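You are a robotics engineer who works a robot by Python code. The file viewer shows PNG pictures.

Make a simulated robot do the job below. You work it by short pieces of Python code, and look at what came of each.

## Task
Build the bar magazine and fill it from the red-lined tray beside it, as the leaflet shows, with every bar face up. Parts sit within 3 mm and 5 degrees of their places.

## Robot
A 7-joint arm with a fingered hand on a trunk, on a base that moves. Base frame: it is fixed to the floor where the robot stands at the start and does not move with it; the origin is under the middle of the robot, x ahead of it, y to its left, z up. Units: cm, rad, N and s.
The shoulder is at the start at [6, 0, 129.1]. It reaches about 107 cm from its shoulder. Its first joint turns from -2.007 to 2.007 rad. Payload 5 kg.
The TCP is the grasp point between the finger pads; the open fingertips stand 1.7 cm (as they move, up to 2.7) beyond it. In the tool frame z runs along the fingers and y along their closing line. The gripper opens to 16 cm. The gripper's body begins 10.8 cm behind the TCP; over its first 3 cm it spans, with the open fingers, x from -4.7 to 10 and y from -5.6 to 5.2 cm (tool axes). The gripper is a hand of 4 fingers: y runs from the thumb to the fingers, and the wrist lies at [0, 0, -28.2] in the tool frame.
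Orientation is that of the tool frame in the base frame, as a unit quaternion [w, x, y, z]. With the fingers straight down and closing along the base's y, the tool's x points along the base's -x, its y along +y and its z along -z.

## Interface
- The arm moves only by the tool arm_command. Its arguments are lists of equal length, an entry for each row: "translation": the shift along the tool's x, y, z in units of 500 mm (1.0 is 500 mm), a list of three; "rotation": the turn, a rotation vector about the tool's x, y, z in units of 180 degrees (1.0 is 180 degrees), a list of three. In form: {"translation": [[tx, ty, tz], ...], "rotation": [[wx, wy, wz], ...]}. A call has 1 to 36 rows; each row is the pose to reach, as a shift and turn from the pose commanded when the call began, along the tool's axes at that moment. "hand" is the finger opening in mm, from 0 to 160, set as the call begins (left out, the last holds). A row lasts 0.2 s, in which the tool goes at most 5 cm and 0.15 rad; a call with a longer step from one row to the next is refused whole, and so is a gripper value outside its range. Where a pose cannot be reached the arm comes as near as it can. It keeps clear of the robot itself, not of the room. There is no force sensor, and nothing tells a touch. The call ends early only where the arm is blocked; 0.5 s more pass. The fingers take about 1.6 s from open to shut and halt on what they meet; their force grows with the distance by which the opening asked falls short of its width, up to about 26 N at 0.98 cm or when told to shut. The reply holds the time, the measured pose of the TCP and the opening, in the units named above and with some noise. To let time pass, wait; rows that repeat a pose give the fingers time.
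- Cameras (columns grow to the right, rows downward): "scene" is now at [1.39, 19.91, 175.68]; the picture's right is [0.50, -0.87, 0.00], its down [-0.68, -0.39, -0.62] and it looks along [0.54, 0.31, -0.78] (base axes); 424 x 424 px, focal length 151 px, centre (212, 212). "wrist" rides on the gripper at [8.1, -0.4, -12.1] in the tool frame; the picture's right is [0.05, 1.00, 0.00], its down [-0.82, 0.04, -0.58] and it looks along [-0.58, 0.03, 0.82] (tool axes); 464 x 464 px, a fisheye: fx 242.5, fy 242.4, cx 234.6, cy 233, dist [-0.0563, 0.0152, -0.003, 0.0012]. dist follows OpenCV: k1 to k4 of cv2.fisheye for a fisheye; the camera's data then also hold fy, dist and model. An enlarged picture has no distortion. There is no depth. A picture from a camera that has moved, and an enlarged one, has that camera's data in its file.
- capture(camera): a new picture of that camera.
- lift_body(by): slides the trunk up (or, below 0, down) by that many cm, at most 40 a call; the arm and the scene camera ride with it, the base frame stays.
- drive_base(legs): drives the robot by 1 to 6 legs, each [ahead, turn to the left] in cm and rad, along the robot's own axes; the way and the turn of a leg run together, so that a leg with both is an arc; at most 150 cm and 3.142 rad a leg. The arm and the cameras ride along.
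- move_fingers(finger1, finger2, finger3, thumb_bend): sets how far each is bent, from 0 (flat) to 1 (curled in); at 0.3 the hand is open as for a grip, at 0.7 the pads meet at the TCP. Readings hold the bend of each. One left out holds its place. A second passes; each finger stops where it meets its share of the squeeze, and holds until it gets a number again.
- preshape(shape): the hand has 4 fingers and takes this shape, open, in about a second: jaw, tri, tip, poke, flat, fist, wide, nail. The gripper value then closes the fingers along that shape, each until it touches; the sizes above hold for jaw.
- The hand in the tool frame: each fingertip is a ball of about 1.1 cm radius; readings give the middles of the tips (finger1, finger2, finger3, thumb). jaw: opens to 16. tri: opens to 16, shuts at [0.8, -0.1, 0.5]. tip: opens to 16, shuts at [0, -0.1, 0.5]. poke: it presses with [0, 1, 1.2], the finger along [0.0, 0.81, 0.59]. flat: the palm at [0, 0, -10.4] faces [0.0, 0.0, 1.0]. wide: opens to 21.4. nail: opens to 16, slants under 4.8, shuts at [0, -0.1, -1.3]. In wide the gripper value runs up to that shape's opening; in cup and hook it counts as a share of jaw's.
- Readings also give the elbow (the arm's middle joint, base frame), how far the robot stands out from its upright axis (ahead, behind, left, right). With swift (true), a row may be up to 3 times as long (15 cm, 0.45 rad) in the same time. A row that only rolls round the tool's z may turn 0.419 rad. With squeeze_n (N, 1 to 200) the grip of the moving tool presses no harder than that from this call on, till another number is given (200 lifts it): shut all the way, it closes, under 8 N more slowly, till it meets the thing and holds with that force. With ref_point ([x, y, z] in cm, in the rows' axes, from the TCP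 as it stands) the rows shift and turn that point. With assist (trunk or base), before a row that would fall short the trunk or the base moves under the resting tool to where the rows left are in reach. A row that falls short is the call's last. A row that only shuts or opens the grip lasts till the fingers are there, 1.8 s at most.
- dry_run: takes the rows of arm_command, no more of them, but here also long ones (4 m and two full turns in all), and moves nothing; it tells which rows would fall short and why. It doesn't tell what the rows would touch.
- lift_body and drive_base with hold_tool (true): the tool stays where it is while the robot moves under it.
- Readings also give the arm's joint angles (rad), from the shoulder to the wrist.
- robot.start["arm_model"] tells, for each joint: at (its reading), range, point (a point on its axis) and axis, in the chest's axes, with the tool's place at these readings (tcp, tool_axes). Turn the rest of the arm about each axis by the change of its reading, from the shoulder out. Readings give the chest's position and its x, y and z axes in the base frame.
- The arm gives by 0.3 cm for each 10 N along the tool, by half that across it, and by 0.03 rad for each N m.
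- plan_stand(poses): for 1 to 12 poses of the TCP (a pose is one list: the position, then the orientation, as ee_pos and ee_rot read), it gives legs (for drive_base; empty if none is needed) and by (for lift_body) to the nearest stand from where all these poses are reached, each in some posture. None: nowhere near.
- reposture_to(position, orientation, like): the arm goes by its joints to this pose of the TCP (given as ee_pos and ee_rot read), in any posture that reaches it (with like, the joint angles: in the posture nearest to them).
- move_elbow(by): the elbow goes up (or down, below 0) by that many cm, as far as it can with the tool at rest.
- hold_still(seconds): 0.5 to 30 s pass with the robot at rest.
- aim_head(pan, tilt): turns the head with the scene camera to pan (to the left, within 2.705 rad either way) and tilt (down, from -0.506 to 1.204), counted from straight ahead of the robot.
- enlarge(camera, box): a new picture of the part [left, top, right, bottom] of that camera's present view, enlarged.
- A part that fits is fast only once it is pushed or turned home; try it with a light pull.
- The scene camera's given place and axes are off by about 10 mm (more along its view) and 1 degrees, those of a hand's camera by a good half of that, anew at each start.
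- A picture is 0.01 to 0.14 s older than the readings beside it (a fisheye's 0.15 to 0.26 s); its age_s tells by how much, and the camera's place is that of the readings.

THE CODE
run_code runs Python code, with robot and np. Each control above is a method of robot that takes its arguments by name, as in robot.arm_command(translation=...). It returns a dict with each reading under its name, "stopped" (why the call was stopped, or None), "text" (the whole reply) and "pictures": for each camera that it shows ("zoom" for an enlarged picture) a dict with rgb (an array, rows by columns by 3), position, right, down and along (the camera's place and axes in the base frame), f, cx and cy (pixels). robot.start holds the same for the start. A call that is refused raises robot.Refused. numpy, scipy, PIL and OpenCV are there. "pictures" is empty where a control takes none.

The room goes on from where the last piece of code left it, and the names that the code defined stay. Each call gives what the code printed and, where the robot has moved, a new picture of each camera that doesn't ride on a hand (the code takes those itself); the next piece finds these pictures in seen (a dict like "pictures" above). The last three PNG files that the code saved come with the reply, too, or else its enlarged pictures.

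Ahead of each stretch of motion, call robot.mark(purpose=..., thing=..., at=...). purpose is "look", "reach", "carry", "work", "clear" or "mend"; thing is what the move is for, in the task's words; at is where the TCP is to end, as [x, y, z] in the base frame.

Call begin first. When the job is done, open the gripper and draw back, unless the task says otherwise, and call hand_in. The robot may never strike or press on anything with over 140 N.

Request:
begin()

```text
The code runs in /workdir/runs/start0.
t: 0.0
ee_pos: [51.83, -10.67, 108.56]
ee_rot: [-0.001, 0.0, 1.0, 0.0]
opening: 16.0
shape: jaw
bend: [0.3, 0.3, 0.3, 0.3]
fingertips: [[3.0, 9.05, 0.69], [0.02, 8.94, 0.71], [-2.98, 9.02, 0.69], [0.0, -9.15, 0.4]]
joint angles: [0.021, 0.393, -0.237, 2.035, -0.087, 0.848, -2.135]
elbow: [24.17, -1.17, 163.45]
trunk travel left (down, up): [-90.0, 9.0]
robot x, y, heading: [0.19, 0.09, -0.001]
stands out: [58.4, 30.2, 34.5, 34.5]
chest position: [0.08, -0.06, 129.18]
chest axes: [[1.0, 0.0, 0.0], [0.0, 1.0, 0.0], [0.0, 0.0, 1.0]]
head pan, tilt: [0.522, 0.895]
at 0 s; pictures: scene
```

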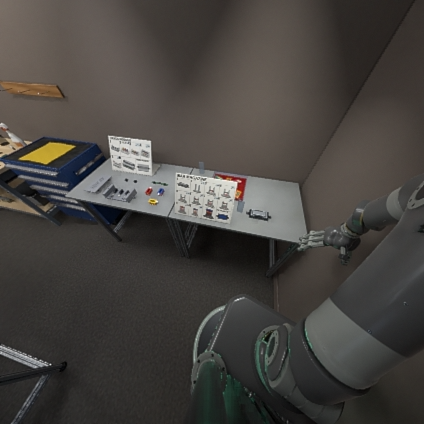

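```python
from PIL import Image
import json
print({k:(v if k!='pictures' else None) for k,v in robot.start.items()})
def sv(p,name,scale=1):
    im=Image.fromarray(np.array(p['rgb']).astype(np.uint8))
    if scale!=1: im=im.resize((int(im.width*scale),int(im.height*scale)),Image.LANCZOS)
    im.save(name)
r=robot.enlarge(camera='scene',box=[165,155,305,260]); print(r['text']); sv(r['pictures']['zoom'],'a.png')
print(r['pictures']['zoom']['rgb'].shape)
r=robot.enlarge(camera='scene',box=[170,165,240,235]); sv(r['pictures']['zoom'],'b.png')
r=robot.enlarge(camera='scene',box=[80,125,180,225]); sv(r['pictures']['zoom'],'c.png')
```

```text
{'stopped': None, 'text': 't: 0.0\nee_pos: [51.83, -10.67, 108.56]\nee_rot: [-0.001, 0.0, 1.0, 0.0]\nopening: 16.0\nshape: jaw\nbend: [0.3, 0.3, 0.3, 0.3]\nfingertips: [[3.0, 9.05, 0.69], [0.02, 8.94, 0.71], [-2.98, 9.02, 0.69], [0.0, -9.15, 0.4]]\njoint angles: [0.021, 0.393, -0.237, 2.035, -0.087, 0.848, -2.135]\nelbow: [24.17, -1.17, 163.45]\ntrunk travel left (down, up): [-90.0, 9.0]\nrobot x, y, heading: [0.19, 0.09, -0.001]\nstands out: [58.4, 30.2, 34.5, 34.5]\nchest position: [0.08, -0.06, 129.18]\nchest axes: [[1.0, 0.0, 0.0], [0.0, 1.0, 0.0], [0.0, 0.0, 1.0]]\nhead pan, tilt: [0.522, 0.895]', 't': 0.0, 'ee_pos': [51.83, -10.67, 108.56], 'ee_rot': [-0.001, 0.0, 1.0, 0.0], 'opening': 16.0, 'shape': 'jaw', 'bend': [0.3, 0.3, 0.3, 0.3], 'fingertips': [[3.0, 9.05, 0.69], [0.02, 8.94, 0.71], [-2.98, 9.02, 0.69], [0.0, -9.15, 0.4]], 'joint angles': [0.021, 0.393, -0.237, 2.035, -0.087, 0.848, -2.135], 'elbow': [24.17, -1.17, 163.45], 'trunk travel left (down, up)': [-90.0, 9.0], 'robot x, y, heading': [0.19, 0.09, -0.001], 'stands out': [58.4, 30.2, 34.5, 34.5], 'chest position': [0.08, -0.06, 129.18], 'chest axes': [[1.0, 0.0, 0.0],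 [0.0, 1.0, 0.0], [0.0, 0.0, 1.0]], 'head pan, tilt': [0.522, 0.895], 'pictures': None, 'arm_model': {'at': [0.02025, 0.39305, -0.23806, 2.03453, -0.08727, 0.8484, -2.13436], 'range': [[-1.95477, 1.95477], [-0.31416, 2.70526], [-2.56563, 2.56563], [0.03491, 2.56563], [-2.86234, 2.86234], [-2.86234, 2.86234], [-3.00197, 3.00197]], 'point': [[5.99, 0.0, -9.99], [5.99, -0.01, 0.01], [10.44, -0.1, 10.73], [24.34, -1.31, 34.27], [35.16, -4.6, 27.5], [51.93, -10.58, 7.56], [51.92, -10.59, 0.56]], 'axis': [[0.0, 0.0, -1.0], [0.0202, 0.9998, 0.0], [0.3829, -0.0078, 0.9238], [0.2375, 0.9672, -0.0903], [0.6272, -0.2237, -0.746], [0.4626, 0.7315, -0.5008], [-0.0004, -0.0007, -1.0]], 'slides': [False, False, False, False, False, False, False], 'tcp': [51.92, -10.6, -20.62], 'tool_axes': [[-1.0, 0.0003, 0.0004], [0.0003, 1.0, -0.0007], [-0.0004, -0.0007, -1.0]]}}
3.03 times; it has an f, cx and cy of its own
(424, 424, 3)
at 0 s; pictures: a.png, b.png, c.png
```

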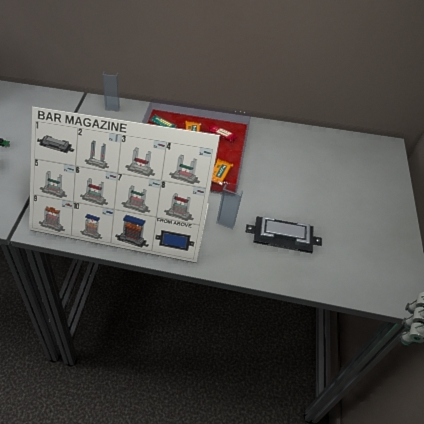

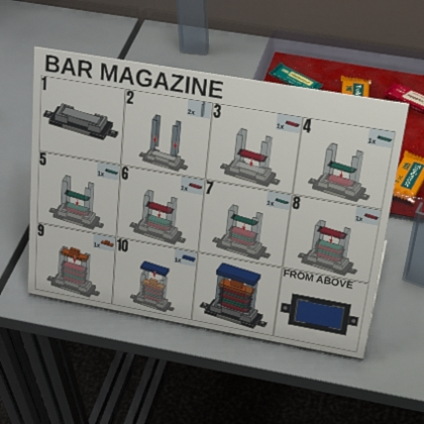

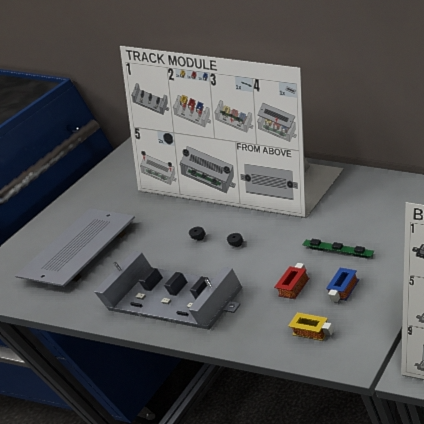

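```python
def cam(p): return {k:v for k,v in p.items() if k!='rgb'}
S0=robot.capture(camera='scene')['pictures']['scene']; print(cam(S0))
def zoom(box,name=None,camera='scene',scale=2):
    p=robot.enlarge(camera=camera,box=box)['pictures']['zoom']
    if name: sv(p,name,scale)
    return p
z1=zoom([172,167,242,237],'a.png',scale=2.5); print(cam(z1))
z2=zoom([190,150,260,220],'b.png')
z3=zoom([220,180,290,250],'c.png')
```

```text
{'position': array([  1.39,  19.91, 175.68]), 'right': array([ 0.4984, -0.8669,  0.    ]), 'down': array([-0.677 , -0.3892, -0.6246]), 'along': array([ 0.5415,  0.3113, -0.7809]), 'f': 151.4, 'cx': 212.0, 'cy': 212.0, 'age_s': 0.123}
{'position': array([  1.39,  19.91, 175.68]), 'right': array([ 0.4984, -0.8669,  0.    ]), 'down': array([-0.677 , -0.3892, -0.6246]), 'along': array([ 0.5415,  0.3113, -0.7809]), 'f': 917.1, 'cx': 242.3, 'cy': 272.6, 'age_s': 0.123}
at 0 s; pictures: a.png, b.png, c.png
```

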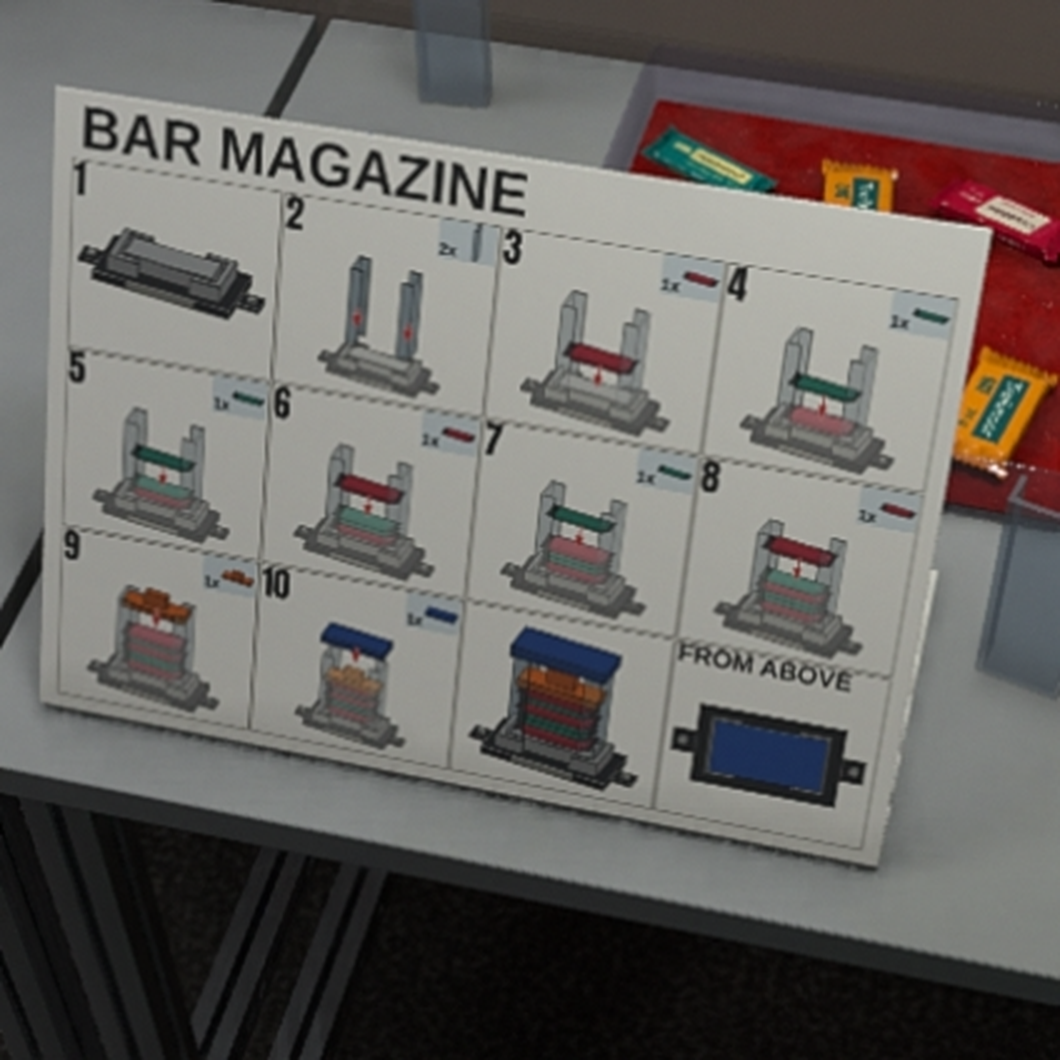

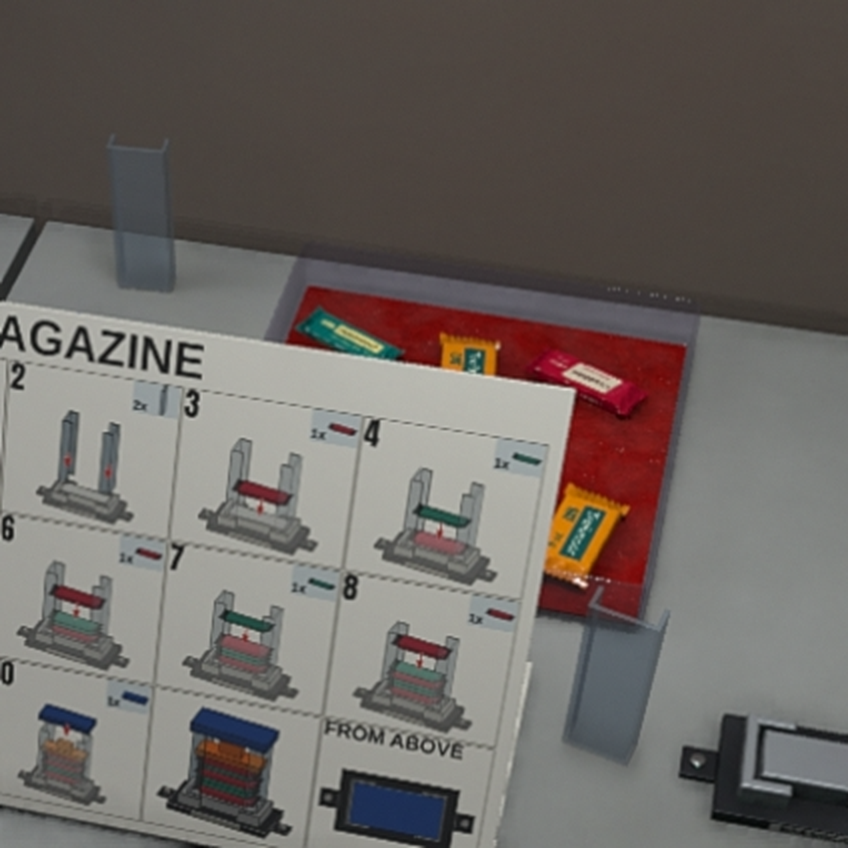

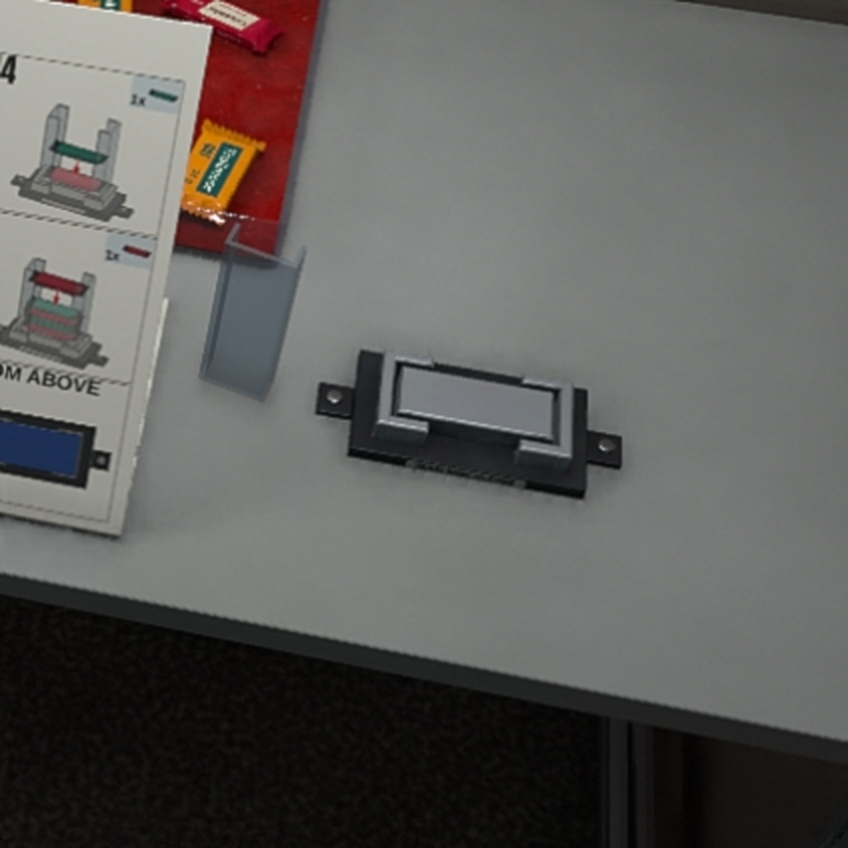

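```python
def ray(p,u,v):
    d=np.array(p['along'])+np.array(p['right'])*(u-p['cx'])/p['f']+np.array(p['down'])*(v-p['cy'])/p['f']
    return np.array(p['position']),d/np.linalg.norm(d)
def hit(p,u,v,z):
    o,d=ray(p,u,v); return o+d*(z-o[2])/d[2]
def proj(p,X):
    q=np.array(X)-np.array(p['position']); a=q@np.array(p['along'])
    return np.array([p['cx']+p['f']*(q@np.array(p['right']))/a,p['cy']+p['f']*(q@np.array(p['down']))/a])
z4=zoom([160,160,320,320],'a.png',scale=2.5)
sv(S0,'b.png',2.5)
for z in (70,75,80,85,90):
    print(z,[np.round(hit(S0,u,v,z)[:2],1).tolist() for u,v in [(167,216),(306,243),(300,183),(259,214),(239,209),(202,173)]])
```

```text
70 [[51.2, 94.0], [84.2, -15.7], [155.0, 1.0], [93.4, 24.9], [89.9, 42.5], [117.8, 99.8]]
75 [[48.8, 90.4], [80.3, -14.1], [147.7, 1.9], [89.1, 24.6], [85.7, 41.4], [112.3, 96.0]]
80 [[46.4, 86.9], [76.4, -12.4], [140.4, 2.8], [84.7, 24.4], [81.5, 40.4], [106.8, 92.3]]
85 [[44.1, 83.4], [72.5, -10.7], [133.2, 3.7], [80.4, 24.2], [77.4, 39.3], [101.3, 88.5]]
90 [[41.7, 79.9], [68.5, -9.0], [125.9, 4.6], [76.0, 23.9], [73.2, 38.2], [95.8, 84.7]]
at 0 s; pictures: a.png, b.png
```

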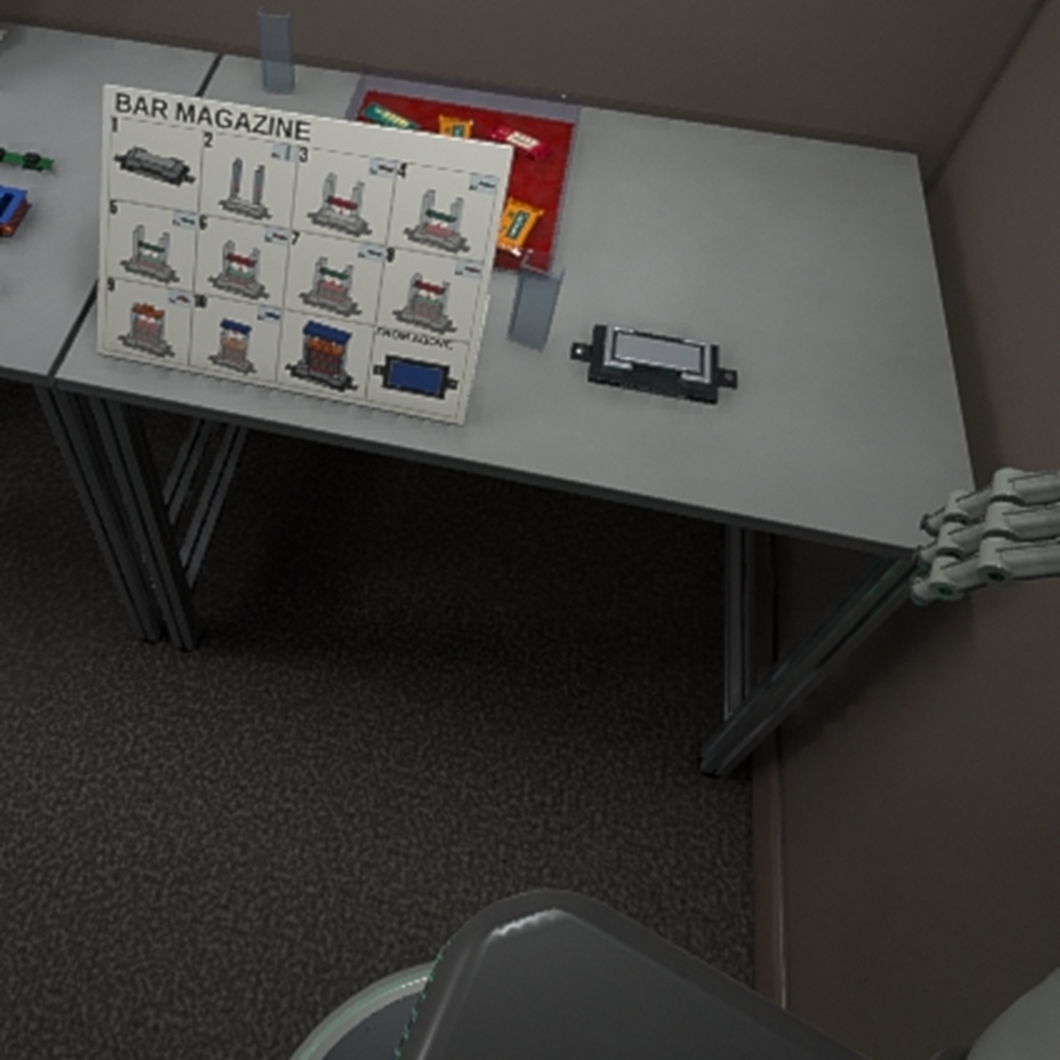

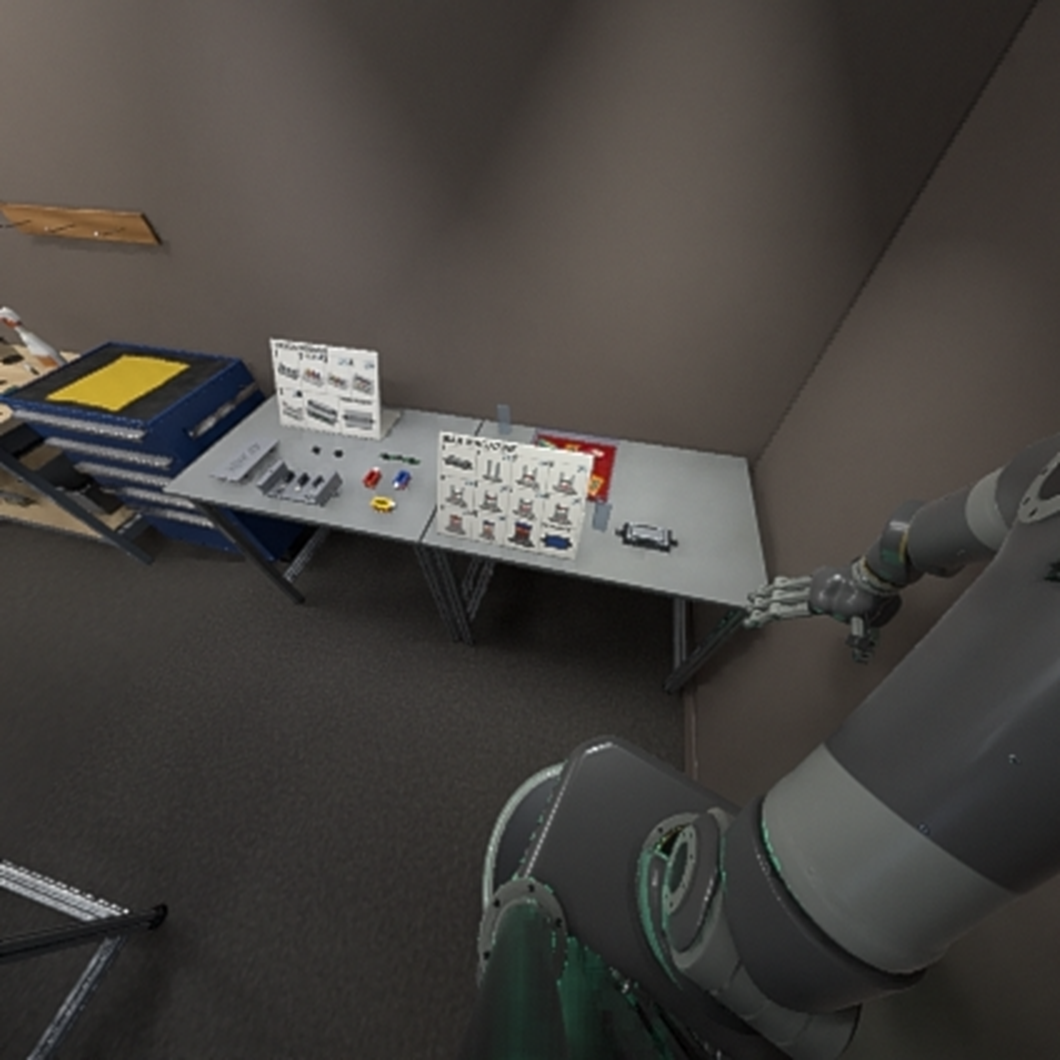

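```python
r=robot.capture(camera='wrist'); W0=r['pictures']['wrist']; print(r['text']); print(cam(W0)); sv(W0,'a.png',2)
for u,v in [(187,648),(712,772),(148,640)]:
    print(hit(z4,u/2.5,v/2.5,0))
for z in (70,75,80,85):
    print(z,[np.round(hit(z4,u/2.5,v/2.5,z)[:2],1).tolist() for u,v in [(58,377),(915,548),(916,154),(225,55),(972,480)]])
print('wall floor',hit(z4,755/2.5,800/2.5,0),hit(z4,755/2.5,980/2.5,0))
```

```text
taken
{'position': array([ 43.95, -10.91, 120.57]), 'right': array([-5.080e-02,  9.987e-01,  1.000e-04]), 'down': array([0.8161, 0.0415, 0.5764]), 'along': array([ 0.5757,  0.0293, -0.8172]), 'f': 242.5, 'cx': 234.6, 'cy': 233.0, 'fy': 242.4, 'dist': array([-0.0563,  0.0152, -0.003 ,  0.0012]), 'model': 'fisheye', 'age_s': 0.21}
[48.19128486 79.62195953  0.        ]
[74.46638526 -8.98387539  0.        ]
[45.88767834 86.63256557  0.        ]
70 [[51.1, 92.0], [81.5, -10.5], [153.6, 2.6], [120.6, 112.6], [94.4, -14.7]]
75 [[48.8, 88.6], [77.7, -9.0], [146.4, 3.4], [115.0, 108.2], [90.0, -13.1]]
80 [[46.4, 85.2], [73.9, -7.6], [139.2, 4.2], [109.3, 103.8], [85.6, -11.5]]
85 [[44.1, 81.7], [70.1, -6.1], [132.0, 5.0], [103.7, 99.5], [81.2, -9.8]]
wall floor [ 73.67670909 -16.43689034   0.        ] [ 48.65042917 -23.40282584   0.        ]
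at 0 s; pictures: a.png
```

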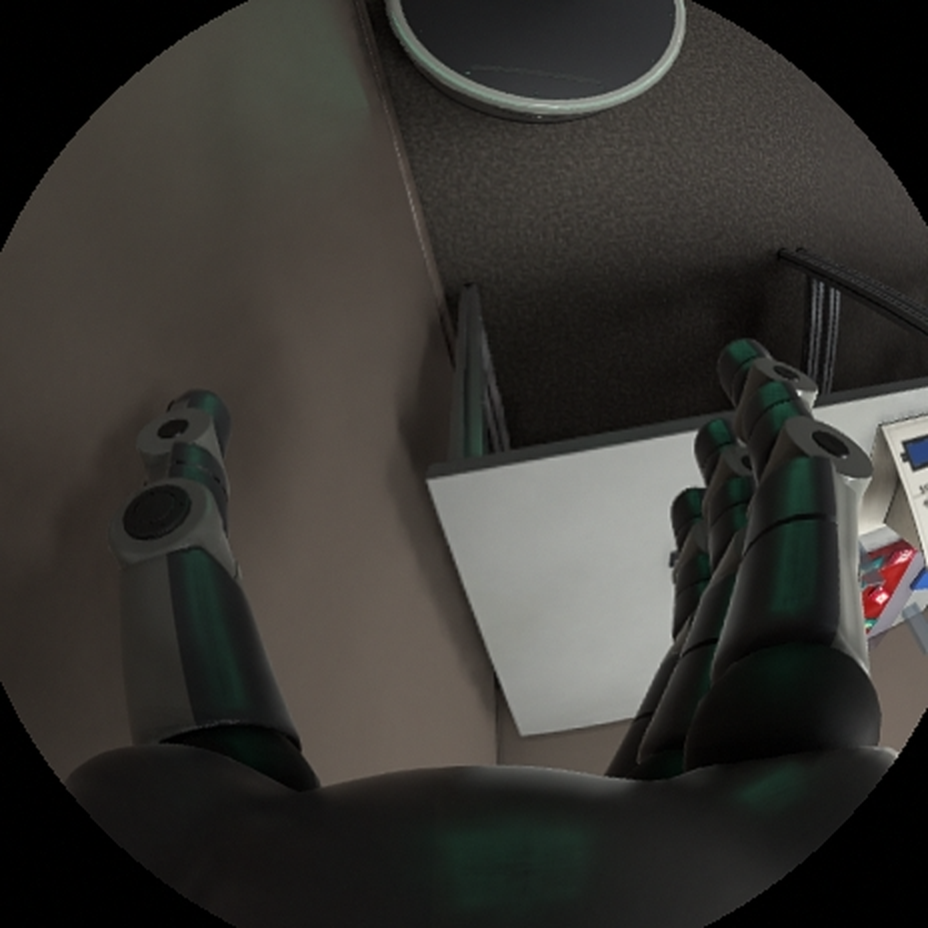

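```python
import cv2
_ray=ray; _proj=proj
def ray(p,u,v):
    if p.get('model')=='fisheye':
        x=(u-p['cx'])/p['f']; y=(v-p['cy'])/p['fy']; td=np.hypot(x,y); k=p['dist']; t=td
        for _ in range(20):
            f=t*(1+k[0]*t**2+k[1]*t**4+k[2]*t**6+k[3]*t**8)-td
            t-=f/(1+3*k[0]*t**2+5*k[1]*t**4+7*k[2]*t**6+9*k[3]*t**8)
        s=np.sin(t)/max(td,1e-9)
        d=np.array(p['along'])*np.cos(t)+np.array(p['right'])*x*s+np.array(p['down'])*y*s
        return np.array(p['position']),d/np.linalg.norm(d)
    return _ray(p,u,v)
def proj(p,X):
    if p.get('model')=='fisheye':
        q=np.array(X)-np.array(p['position']); x=q@p['right'];y=q@p['down'];a=q@p['along']
        r=np.hypot(x,y); t=np.arctan2(r,a); k=p['dist']
        td=t*(1+k[0]*t**2+k[1]*t**4+k[2]*t**6+k[3]*t**8)
        return np.array([p['cx']+p['f']*td*x/r,p['cy']+p['fy']*td*y/r])
    return _proj(p,X)
def tri(obs):
    A=np.zeros((3,3));b=np.zeros(3);L=[]
    for p,u,v in obs:
        o,d=ray(p,u,v);M=np.eye(3)-np.outer(d,d);A+=M;b+=M@o;L.append((M,o))
    X=np.linalg.solve(A,b)
    return X,[round(float(np.linalg.norm(M@(X-o))),2) for M,o in L]
print(tri([(z4,916/2.5,154/2.5),(W0,521/2,736/2)]))
for z in (70,75,80,85):
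    print(z,hit(W0,427/2,478/2,z),hit(W0,521/2,736/2,z))
zw=zoom([390,220,464,340],'a.png',camera='wrist'); print(cam(zw))
```

```text
(array([136.14200788,   4.36742383,  82.41366284]), [0.3, 0.3])
70 [ 81.76586796 -14.49034424  70.        ] [166.91084162   9.1772627   70.        ]
75 [ 78.02690534 -14.13634541  75.        ] [154.75335283   7.1911778   75.        ]
80 [ 74.28794272 -13.78234657  80.        ] [142.59586404   5.20509289  80.        ]
85 [ 70.54898009 -13.42834773  85.        ] [130.43837525   3.21900799  85.        ]
{'position': array([ 43.95, -10.91, 120.57]), 'right': array([-5.080e-02,  9.987e-01,  1.000e-04]), 'down': array([0.8161, 0.0415, 0.5764]), 'along': array([ 0.5757,  0.0293, -0.8172]), 'f': 464.7, 'cx': -357.8, 'cy': 60.2, 'age_s': 0.21}
at 0 s; pictures: a.png
```

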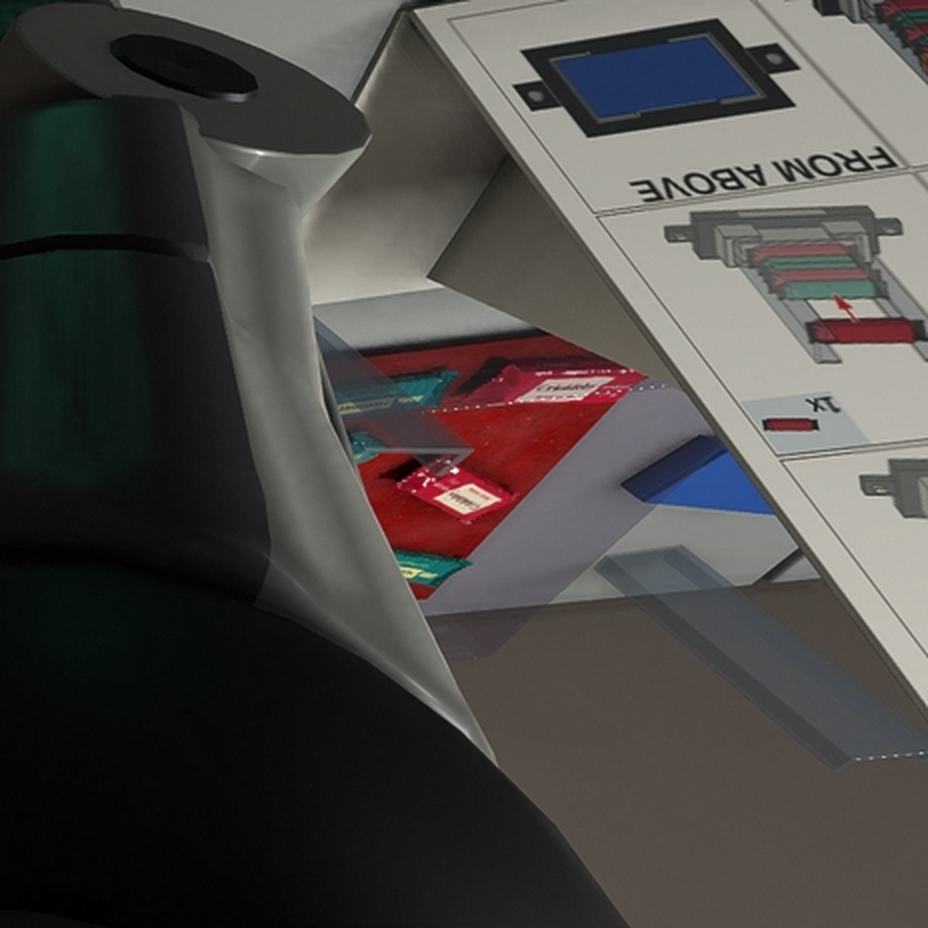

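```python
ZT=82.4
th=np.radians(15.6); TO=np.array([72.5,-13.6]); 
def toT(P):
    d=np.array(P[:2])-TO; return np.array([d[0]*np.cos(th)+d[1]*np.sin(th),-d[0]*np.sin(th)+d[1]*np.cos(th)]+list(P[2:]))
def frT(P):
    return np.array([TO[0]+P[0]*np.cos(th)-P[1]*np.sin(th),TO[1]+P[0]*np.sin(th)+P[1]*np.cos(th)]+list(P[2:]))
for z in (10,20,30,40):
    print('rim',z,[np.round(hit(W0,u/2,v/2,z)[:2],1).tolist() for u,v in [(545,112),(388,8),(685,10),(430,70),(660,70)]],[np.round(hit(S0,u/2.5,v/2.5,z)[:2],1).tolist() for u,v in [(560,765),(505,805),(480,860)]])
for z in (100,110,119):
    print('chest',z,[np.round(hit(S0,u/2.5,v/2.5,z)[:2],1).tolist() for u,v in [(605,737),(575,752),(735,808),(520,870)]])
for n,(u,v) in dict(fl=(58,377),bl=(225,55),br=(916,154),leafL=(98,354),leafR=(465,423),leafback=(490,298),ch1=(526,345),ch2=(280,92),baseL=(580,351),baseR=(728,378),trayBL=(366,92),trayBR=(572,122),trayFR=(548,272)).items():
    print(n,np.round(toT(hit(z4,u/2.5,v/2.5,ZT)),1))
for z in (105,110,115):
    print(z,np.round(toT(hit(z4,105/2.5,86/2.5,z)),1),np.round(toT(hit(z4,513/2.5,147/2.5,z)),1))
print(toT([0,0]))
for z in (94,96,98,100):
    print(z,np.round(toT(hit(z4,275/2.5,15/2.5,z)),1),np.round(toT(hit(z4,543/2.5,275/2.5,z)),1))
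```

```text
rim 10 [[27.2, 4.7], [0.6, -30.8], [-10.1, 36.5], [18.2, -20.7], [10.1, 30.6]] [[24.2, 20.0], [3.6, 31.4], [-12.9, 30.7]]
rim 20 [[28.7, 3.3], [4.5, -29.0], [-5.2, 32.2], [20.6, -19.8], [13.2, 26.8]] [[22.8, 20.0], [3.5, 30.7], [-12.1, 30.1]]
rim 30 [[30.2, 1.9], [8.4, -27.2], [-0.3, 27.9], [22.9, -18.9], [16.2, 23.1]] [[21.4, 20.0], [3.4, 30.0], [-11.2, 29.4]]
rim 40 [[31.8, 0.5], [12.4, -25.4], [4.6, 23.6], [25.2, -18.0], [19.3, 19.3]] [[20.0, 20.0], [3.2, 29.3], [-10.3, 28.8]]
chest 100 [[19.6, 15.0], [14.8, 18.6], [20.6, -7.2], [-3.1, 19.0]]
chest 110 [[17.2, 15.6], [13.1, 18.8], [18.0, -3.6], [-2.5, 19.2]]
chest 119 [[15.0, 16.2], [11.5, 18.9], [15.8, -0.4], [-2.0, 19.3]]
fl [-1.000e-01  1.009e+02  8.240e+01]
bl [ 63.9 101.9  82.4]
br [65.8  0.5 82.4]
leafL [ 4.2 97.7 82.4]
leafR [ 5.2 54.  82.4]
leafback [24.4 54.2 82.4]
ch1 [18.1 48.9 82.4]
ch2 [57.2 91.  82.4]
baseL [18.8 42.5 82.4]
baseR [19.  25.5 82.4]
trayBL [60.3 78.6 82.4]
trayBR [60.9 48.1 82.4]
trayFR [30.5 47.8 82.4]
105 [ 25. 101. 105.] [ 26.   54.6 105. ]
110 [ 19.1  97.5 110. ] [ 20.   54.3 110. ]
115 [ 13.1  94.  115. ] [ 13.9  54.1 115. ]
[-66.17197653  32.5956979 ]
94 [59.2 91.8 94. ] [18.8 48.7 94. ]
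96 [56.3 90.8 96. ] [16.8 48.8 96. ]
98 [53.4 89.8 98. ] [14.9 48.9 98. ]
100 [ 50.5  88.8 100. ] [ 13.   48.9 100. ]
at 0 s; pictures: none, as the robot has not moved
```

```python
from scipy.spatial.transform import Rotation as Rot, Slerp
from scipy.optimize import least_squares
def sim(legs,s):
    x,y,h=s; out=[]
    for d,a in legs:
        for i in range(20):
            x+=d/20*np.cos(h+a/40); y+=d/20*np.sin(h+a/40); h+=a/20; out.append((x,y,h))
    return np.array(out)
s0=(-66.0,32.6,-th)
f=lambda p:sim([[0,p[0]],[p[1],0],[26,p[2]]],s0)[-1]-np.array([-24.5,65,0])
p=least_squares(f,[1.1,30,-0.8]).x; legs=[[0,float(p[0])],[float(p[1]),0],[26,float(p[2])]]
print(legs); path=sim(legs,s0)
print('min dist to table leg',np.min(np.hypot(path[:,0]-2,path[:,1]-96)))
print('other leg',toT(hit(S0,160/2.5,915/2.5,0)))
robot.mark(purpose='reach',thing='bar magazine parts on the table',at=[float(v) for v in frT([27,54,117.5])])
r=robot.lift_body(by=8.5); print(r['text'])
r=robot.drive_base(legs=legs); print(r['text'])
print(toT(r['robot x, y, heading'][:2]))
```

```text
[[0, 1.1370859692063102], [28.700087198976583, 0], [26, -0.8648146058951965]]
min dist to table leg 40.78296212881422
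other leg [-109.82029998  163.70302959    0.        ]
t: 1.6
ee_pos: [51.98, -10.42, 116.93]
ee_rot: [-0.002, 0.0, 1.0, 0.0]
opening: 16.0
shape: jaw
bend: [0.3, 0.3, 0.3, 0.3]
fingertips: [[3.0, 9.05, 0.69], [0.02, 8.94, 0.71], [-2.98, 9.02, 0.69], [0.0, -9.15, 0.4]]
joint angles: [0.019, 0.393, -0.239, 2.033, -0.087, 0.85, -2.135]
elbow: [24.73, -1.16, 171.9]
trunk travel left (down, up): [-98.5, 0.5]
robot x, y, heading: [0.19, 0.09, -0.001]
stands out: [58.4, 30.2, 34.5, 34.5]
chest position: [0.05, 0.16, 137.6]
chest axes: [[1.0, 0.0, -0.0001], [0.0, 1.0, 0.0], [0.0001, 0.0, 1.0]]
head pan, tilt: [0.522, 0.895]
t: 9.3
ee_pos: [84.45, 45.69, 116.97]
ee_rot: [0.0, -0.133, 0.991, 0.0]
opening: 16.0
shape: jaw
bend: [0.3, 0.3, 0.3, 0.3]
fingertips: [[2.93, 9.0, 0.6], [0.03, 8.92, 0.55], [-3.04, 8.95, 0.56], [0.0, -9.15, 0.4]]
joint angles: [0.021, 0.393, -0.239, 2.035, -0.087, 0.85, -2.135]
elbow: [55.36, 47.5, 171.91]
trunk travel left (down, up): [-98.5, 0.5]
robot x, y, heading: [31.55, 41.97, 0.266]
stands out: [58.3, 30.2, 34.5, 34.5]
chest position: [31.54, 42.15, 137.54]
chest axes: [[0.9647, 0.2635, -0.0001], [-0.2635, 0.9647, -0.0001], [0.0001, 0.0001, 1.0]]
head pan, tilt: [0.522, 0.895]
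[-24.49763268  64.53521049]
at 9 s; pictures: scene
```

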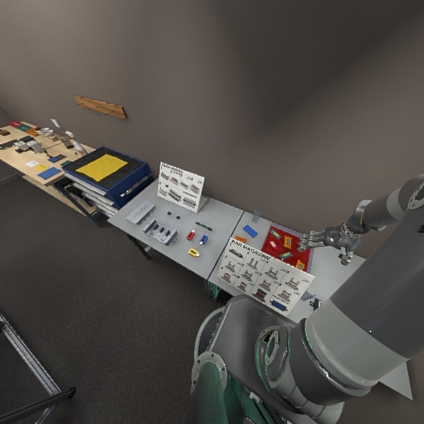

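```python
S1=seen['scene']; print(cam(S1))
z5=zoom([225,205,330,320],'a.png',scale=2.5)
z6=zoom([250,210,322,282],'b.png',scale=2.5)
r=robot.capture(camera='wrist'); W1=r['pictures']['wrist']; sv(W1,'c.png',2); print(cam(W1))
```

```text
{'position': array([ 27.64,  61.8 , 184.14]), 'right': array([ 0.7093, -0.7049,  0.    ]), 'down': array([-0.5505, -0.5539, -0.6246]), 'along': array([ 0.4403,  0.443 , -0.7809]), 'f': 151.4, 'cx': 212.0, 'cy': 212.0, 'age_s': 0.13}
{'position': array([ 76.83,  43.12, 129.15]), 'right': array([-0.3117,  0.9502, -0.0015]), 'down': array([0.7757, 0.2554, 0.577 ]), 'along': array([ 0.5487,  0.1787, -0.8167]), 'f': 242.5, 'cx': 234.6, 'cy': 233.0, 'fy': 242.4, 'dist': array([-0.0563,  0.0152, -0.003 ,  0.0012]), 'model': 'fisheye', 'age_s': 0.216}
at 9 s; pictures: a.png, b.png, c.png
```

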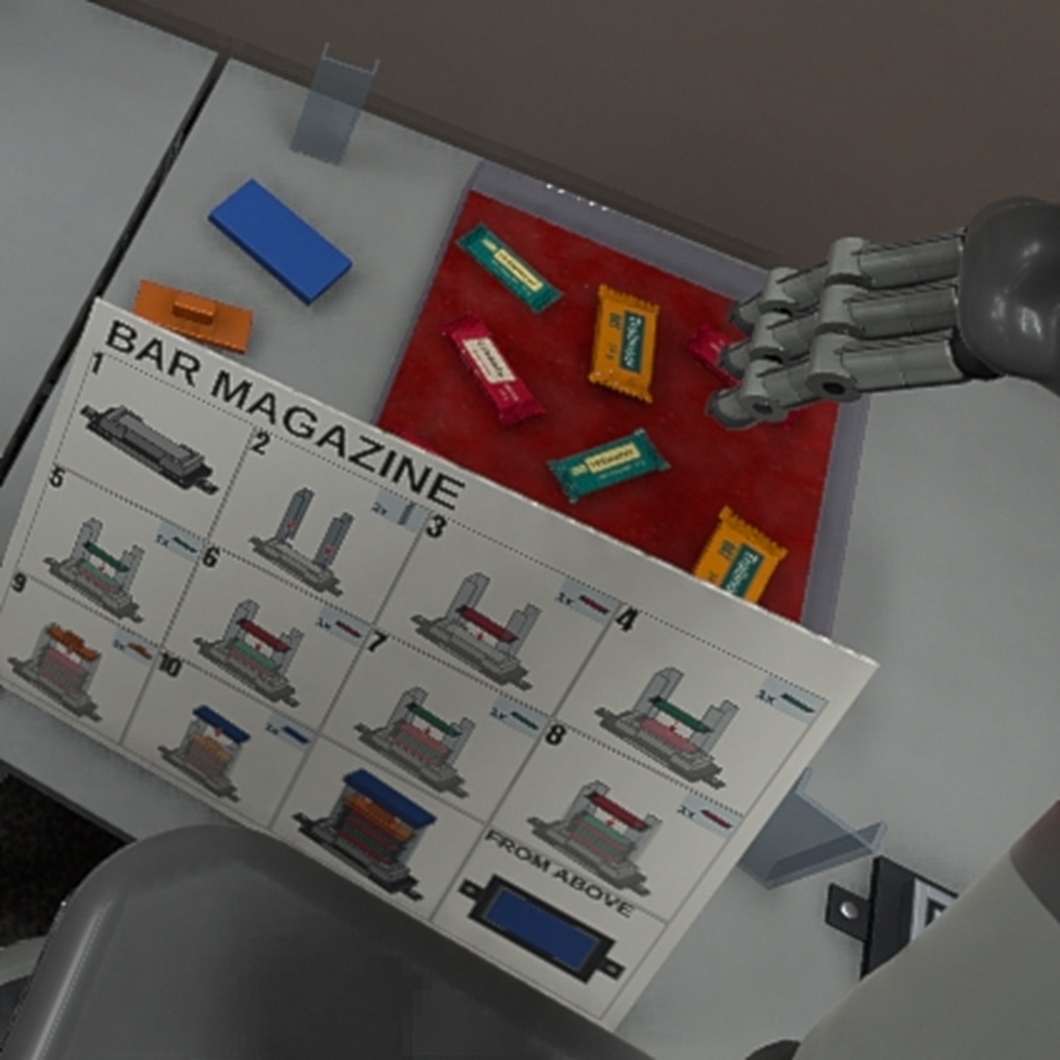

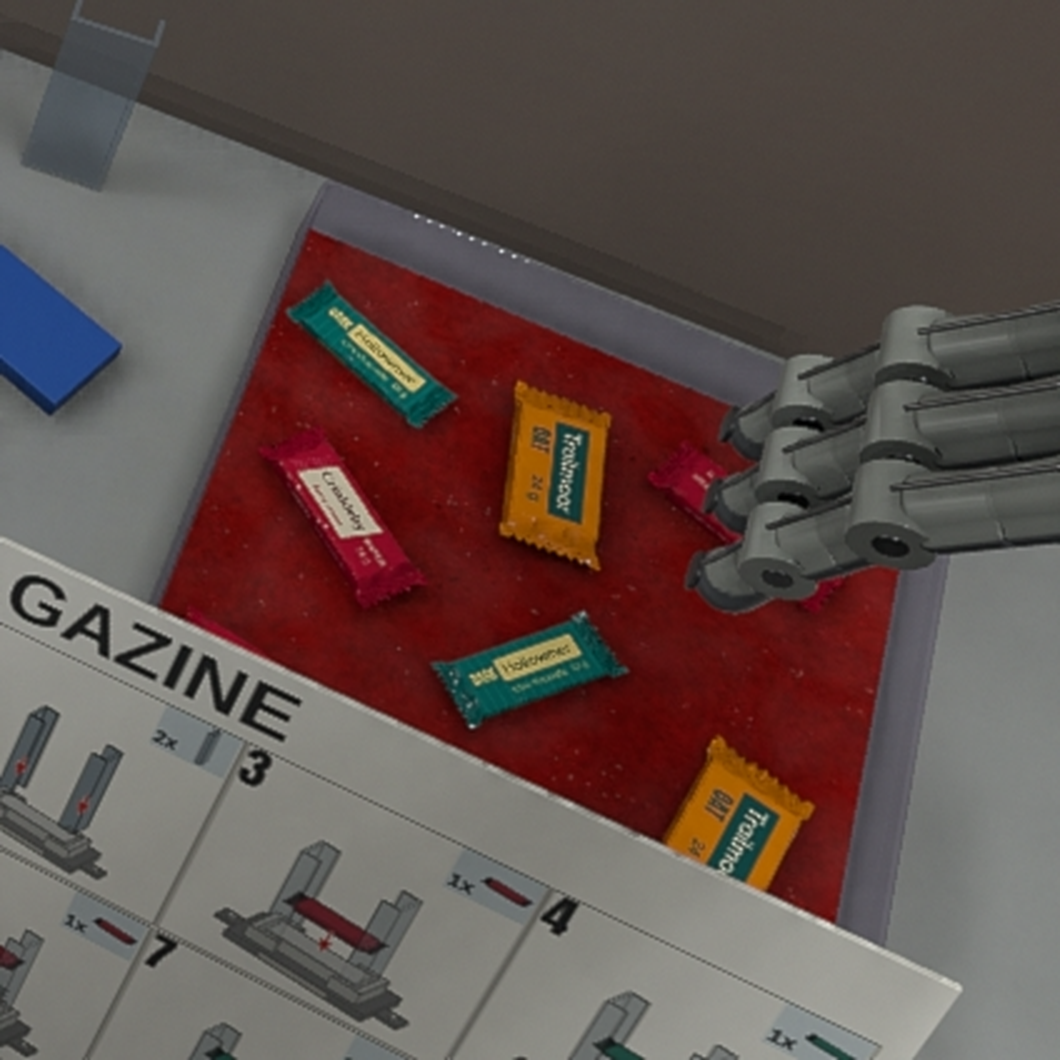

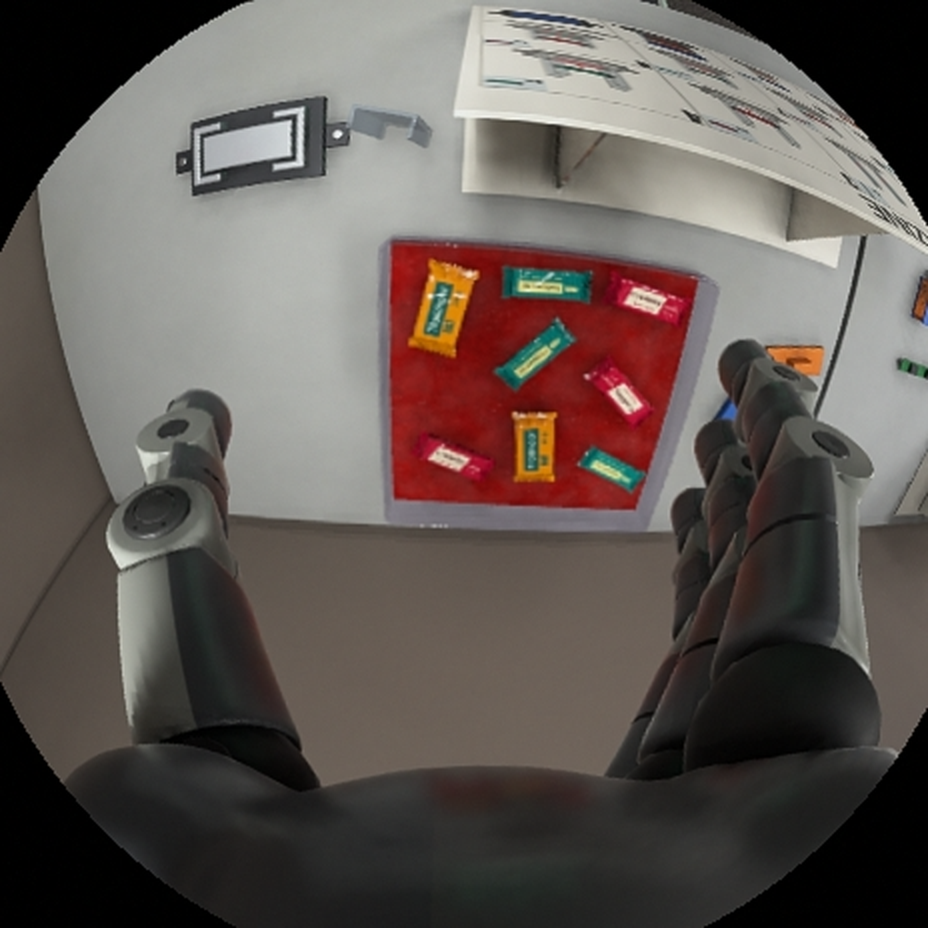

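```python
z7=zoom([222,232,292,302],'a.png',scale=3)
z8=zoom([250,250,320,320],'b.png',scale=3)
w1a=zoom([80,20,240,130],'c.png',camera='wrist',scale=2.5); print(cam(w1a))
```

```text
{'position': array([ 76.83,  43.12, 129.15]), 'right': array([-0.3117,  0.9502, -0.0015]), 'down': array([0.7757, 0.2554, 0.577 ]), 'along': array([ 0.5487,  0.1787, -0.8167]), 'f': 213.1, 'cx': 456.8, 'cy': 456.8, 'age_s': 0.216}
at 9 s; pictures: a.png, b.png, c.png
```

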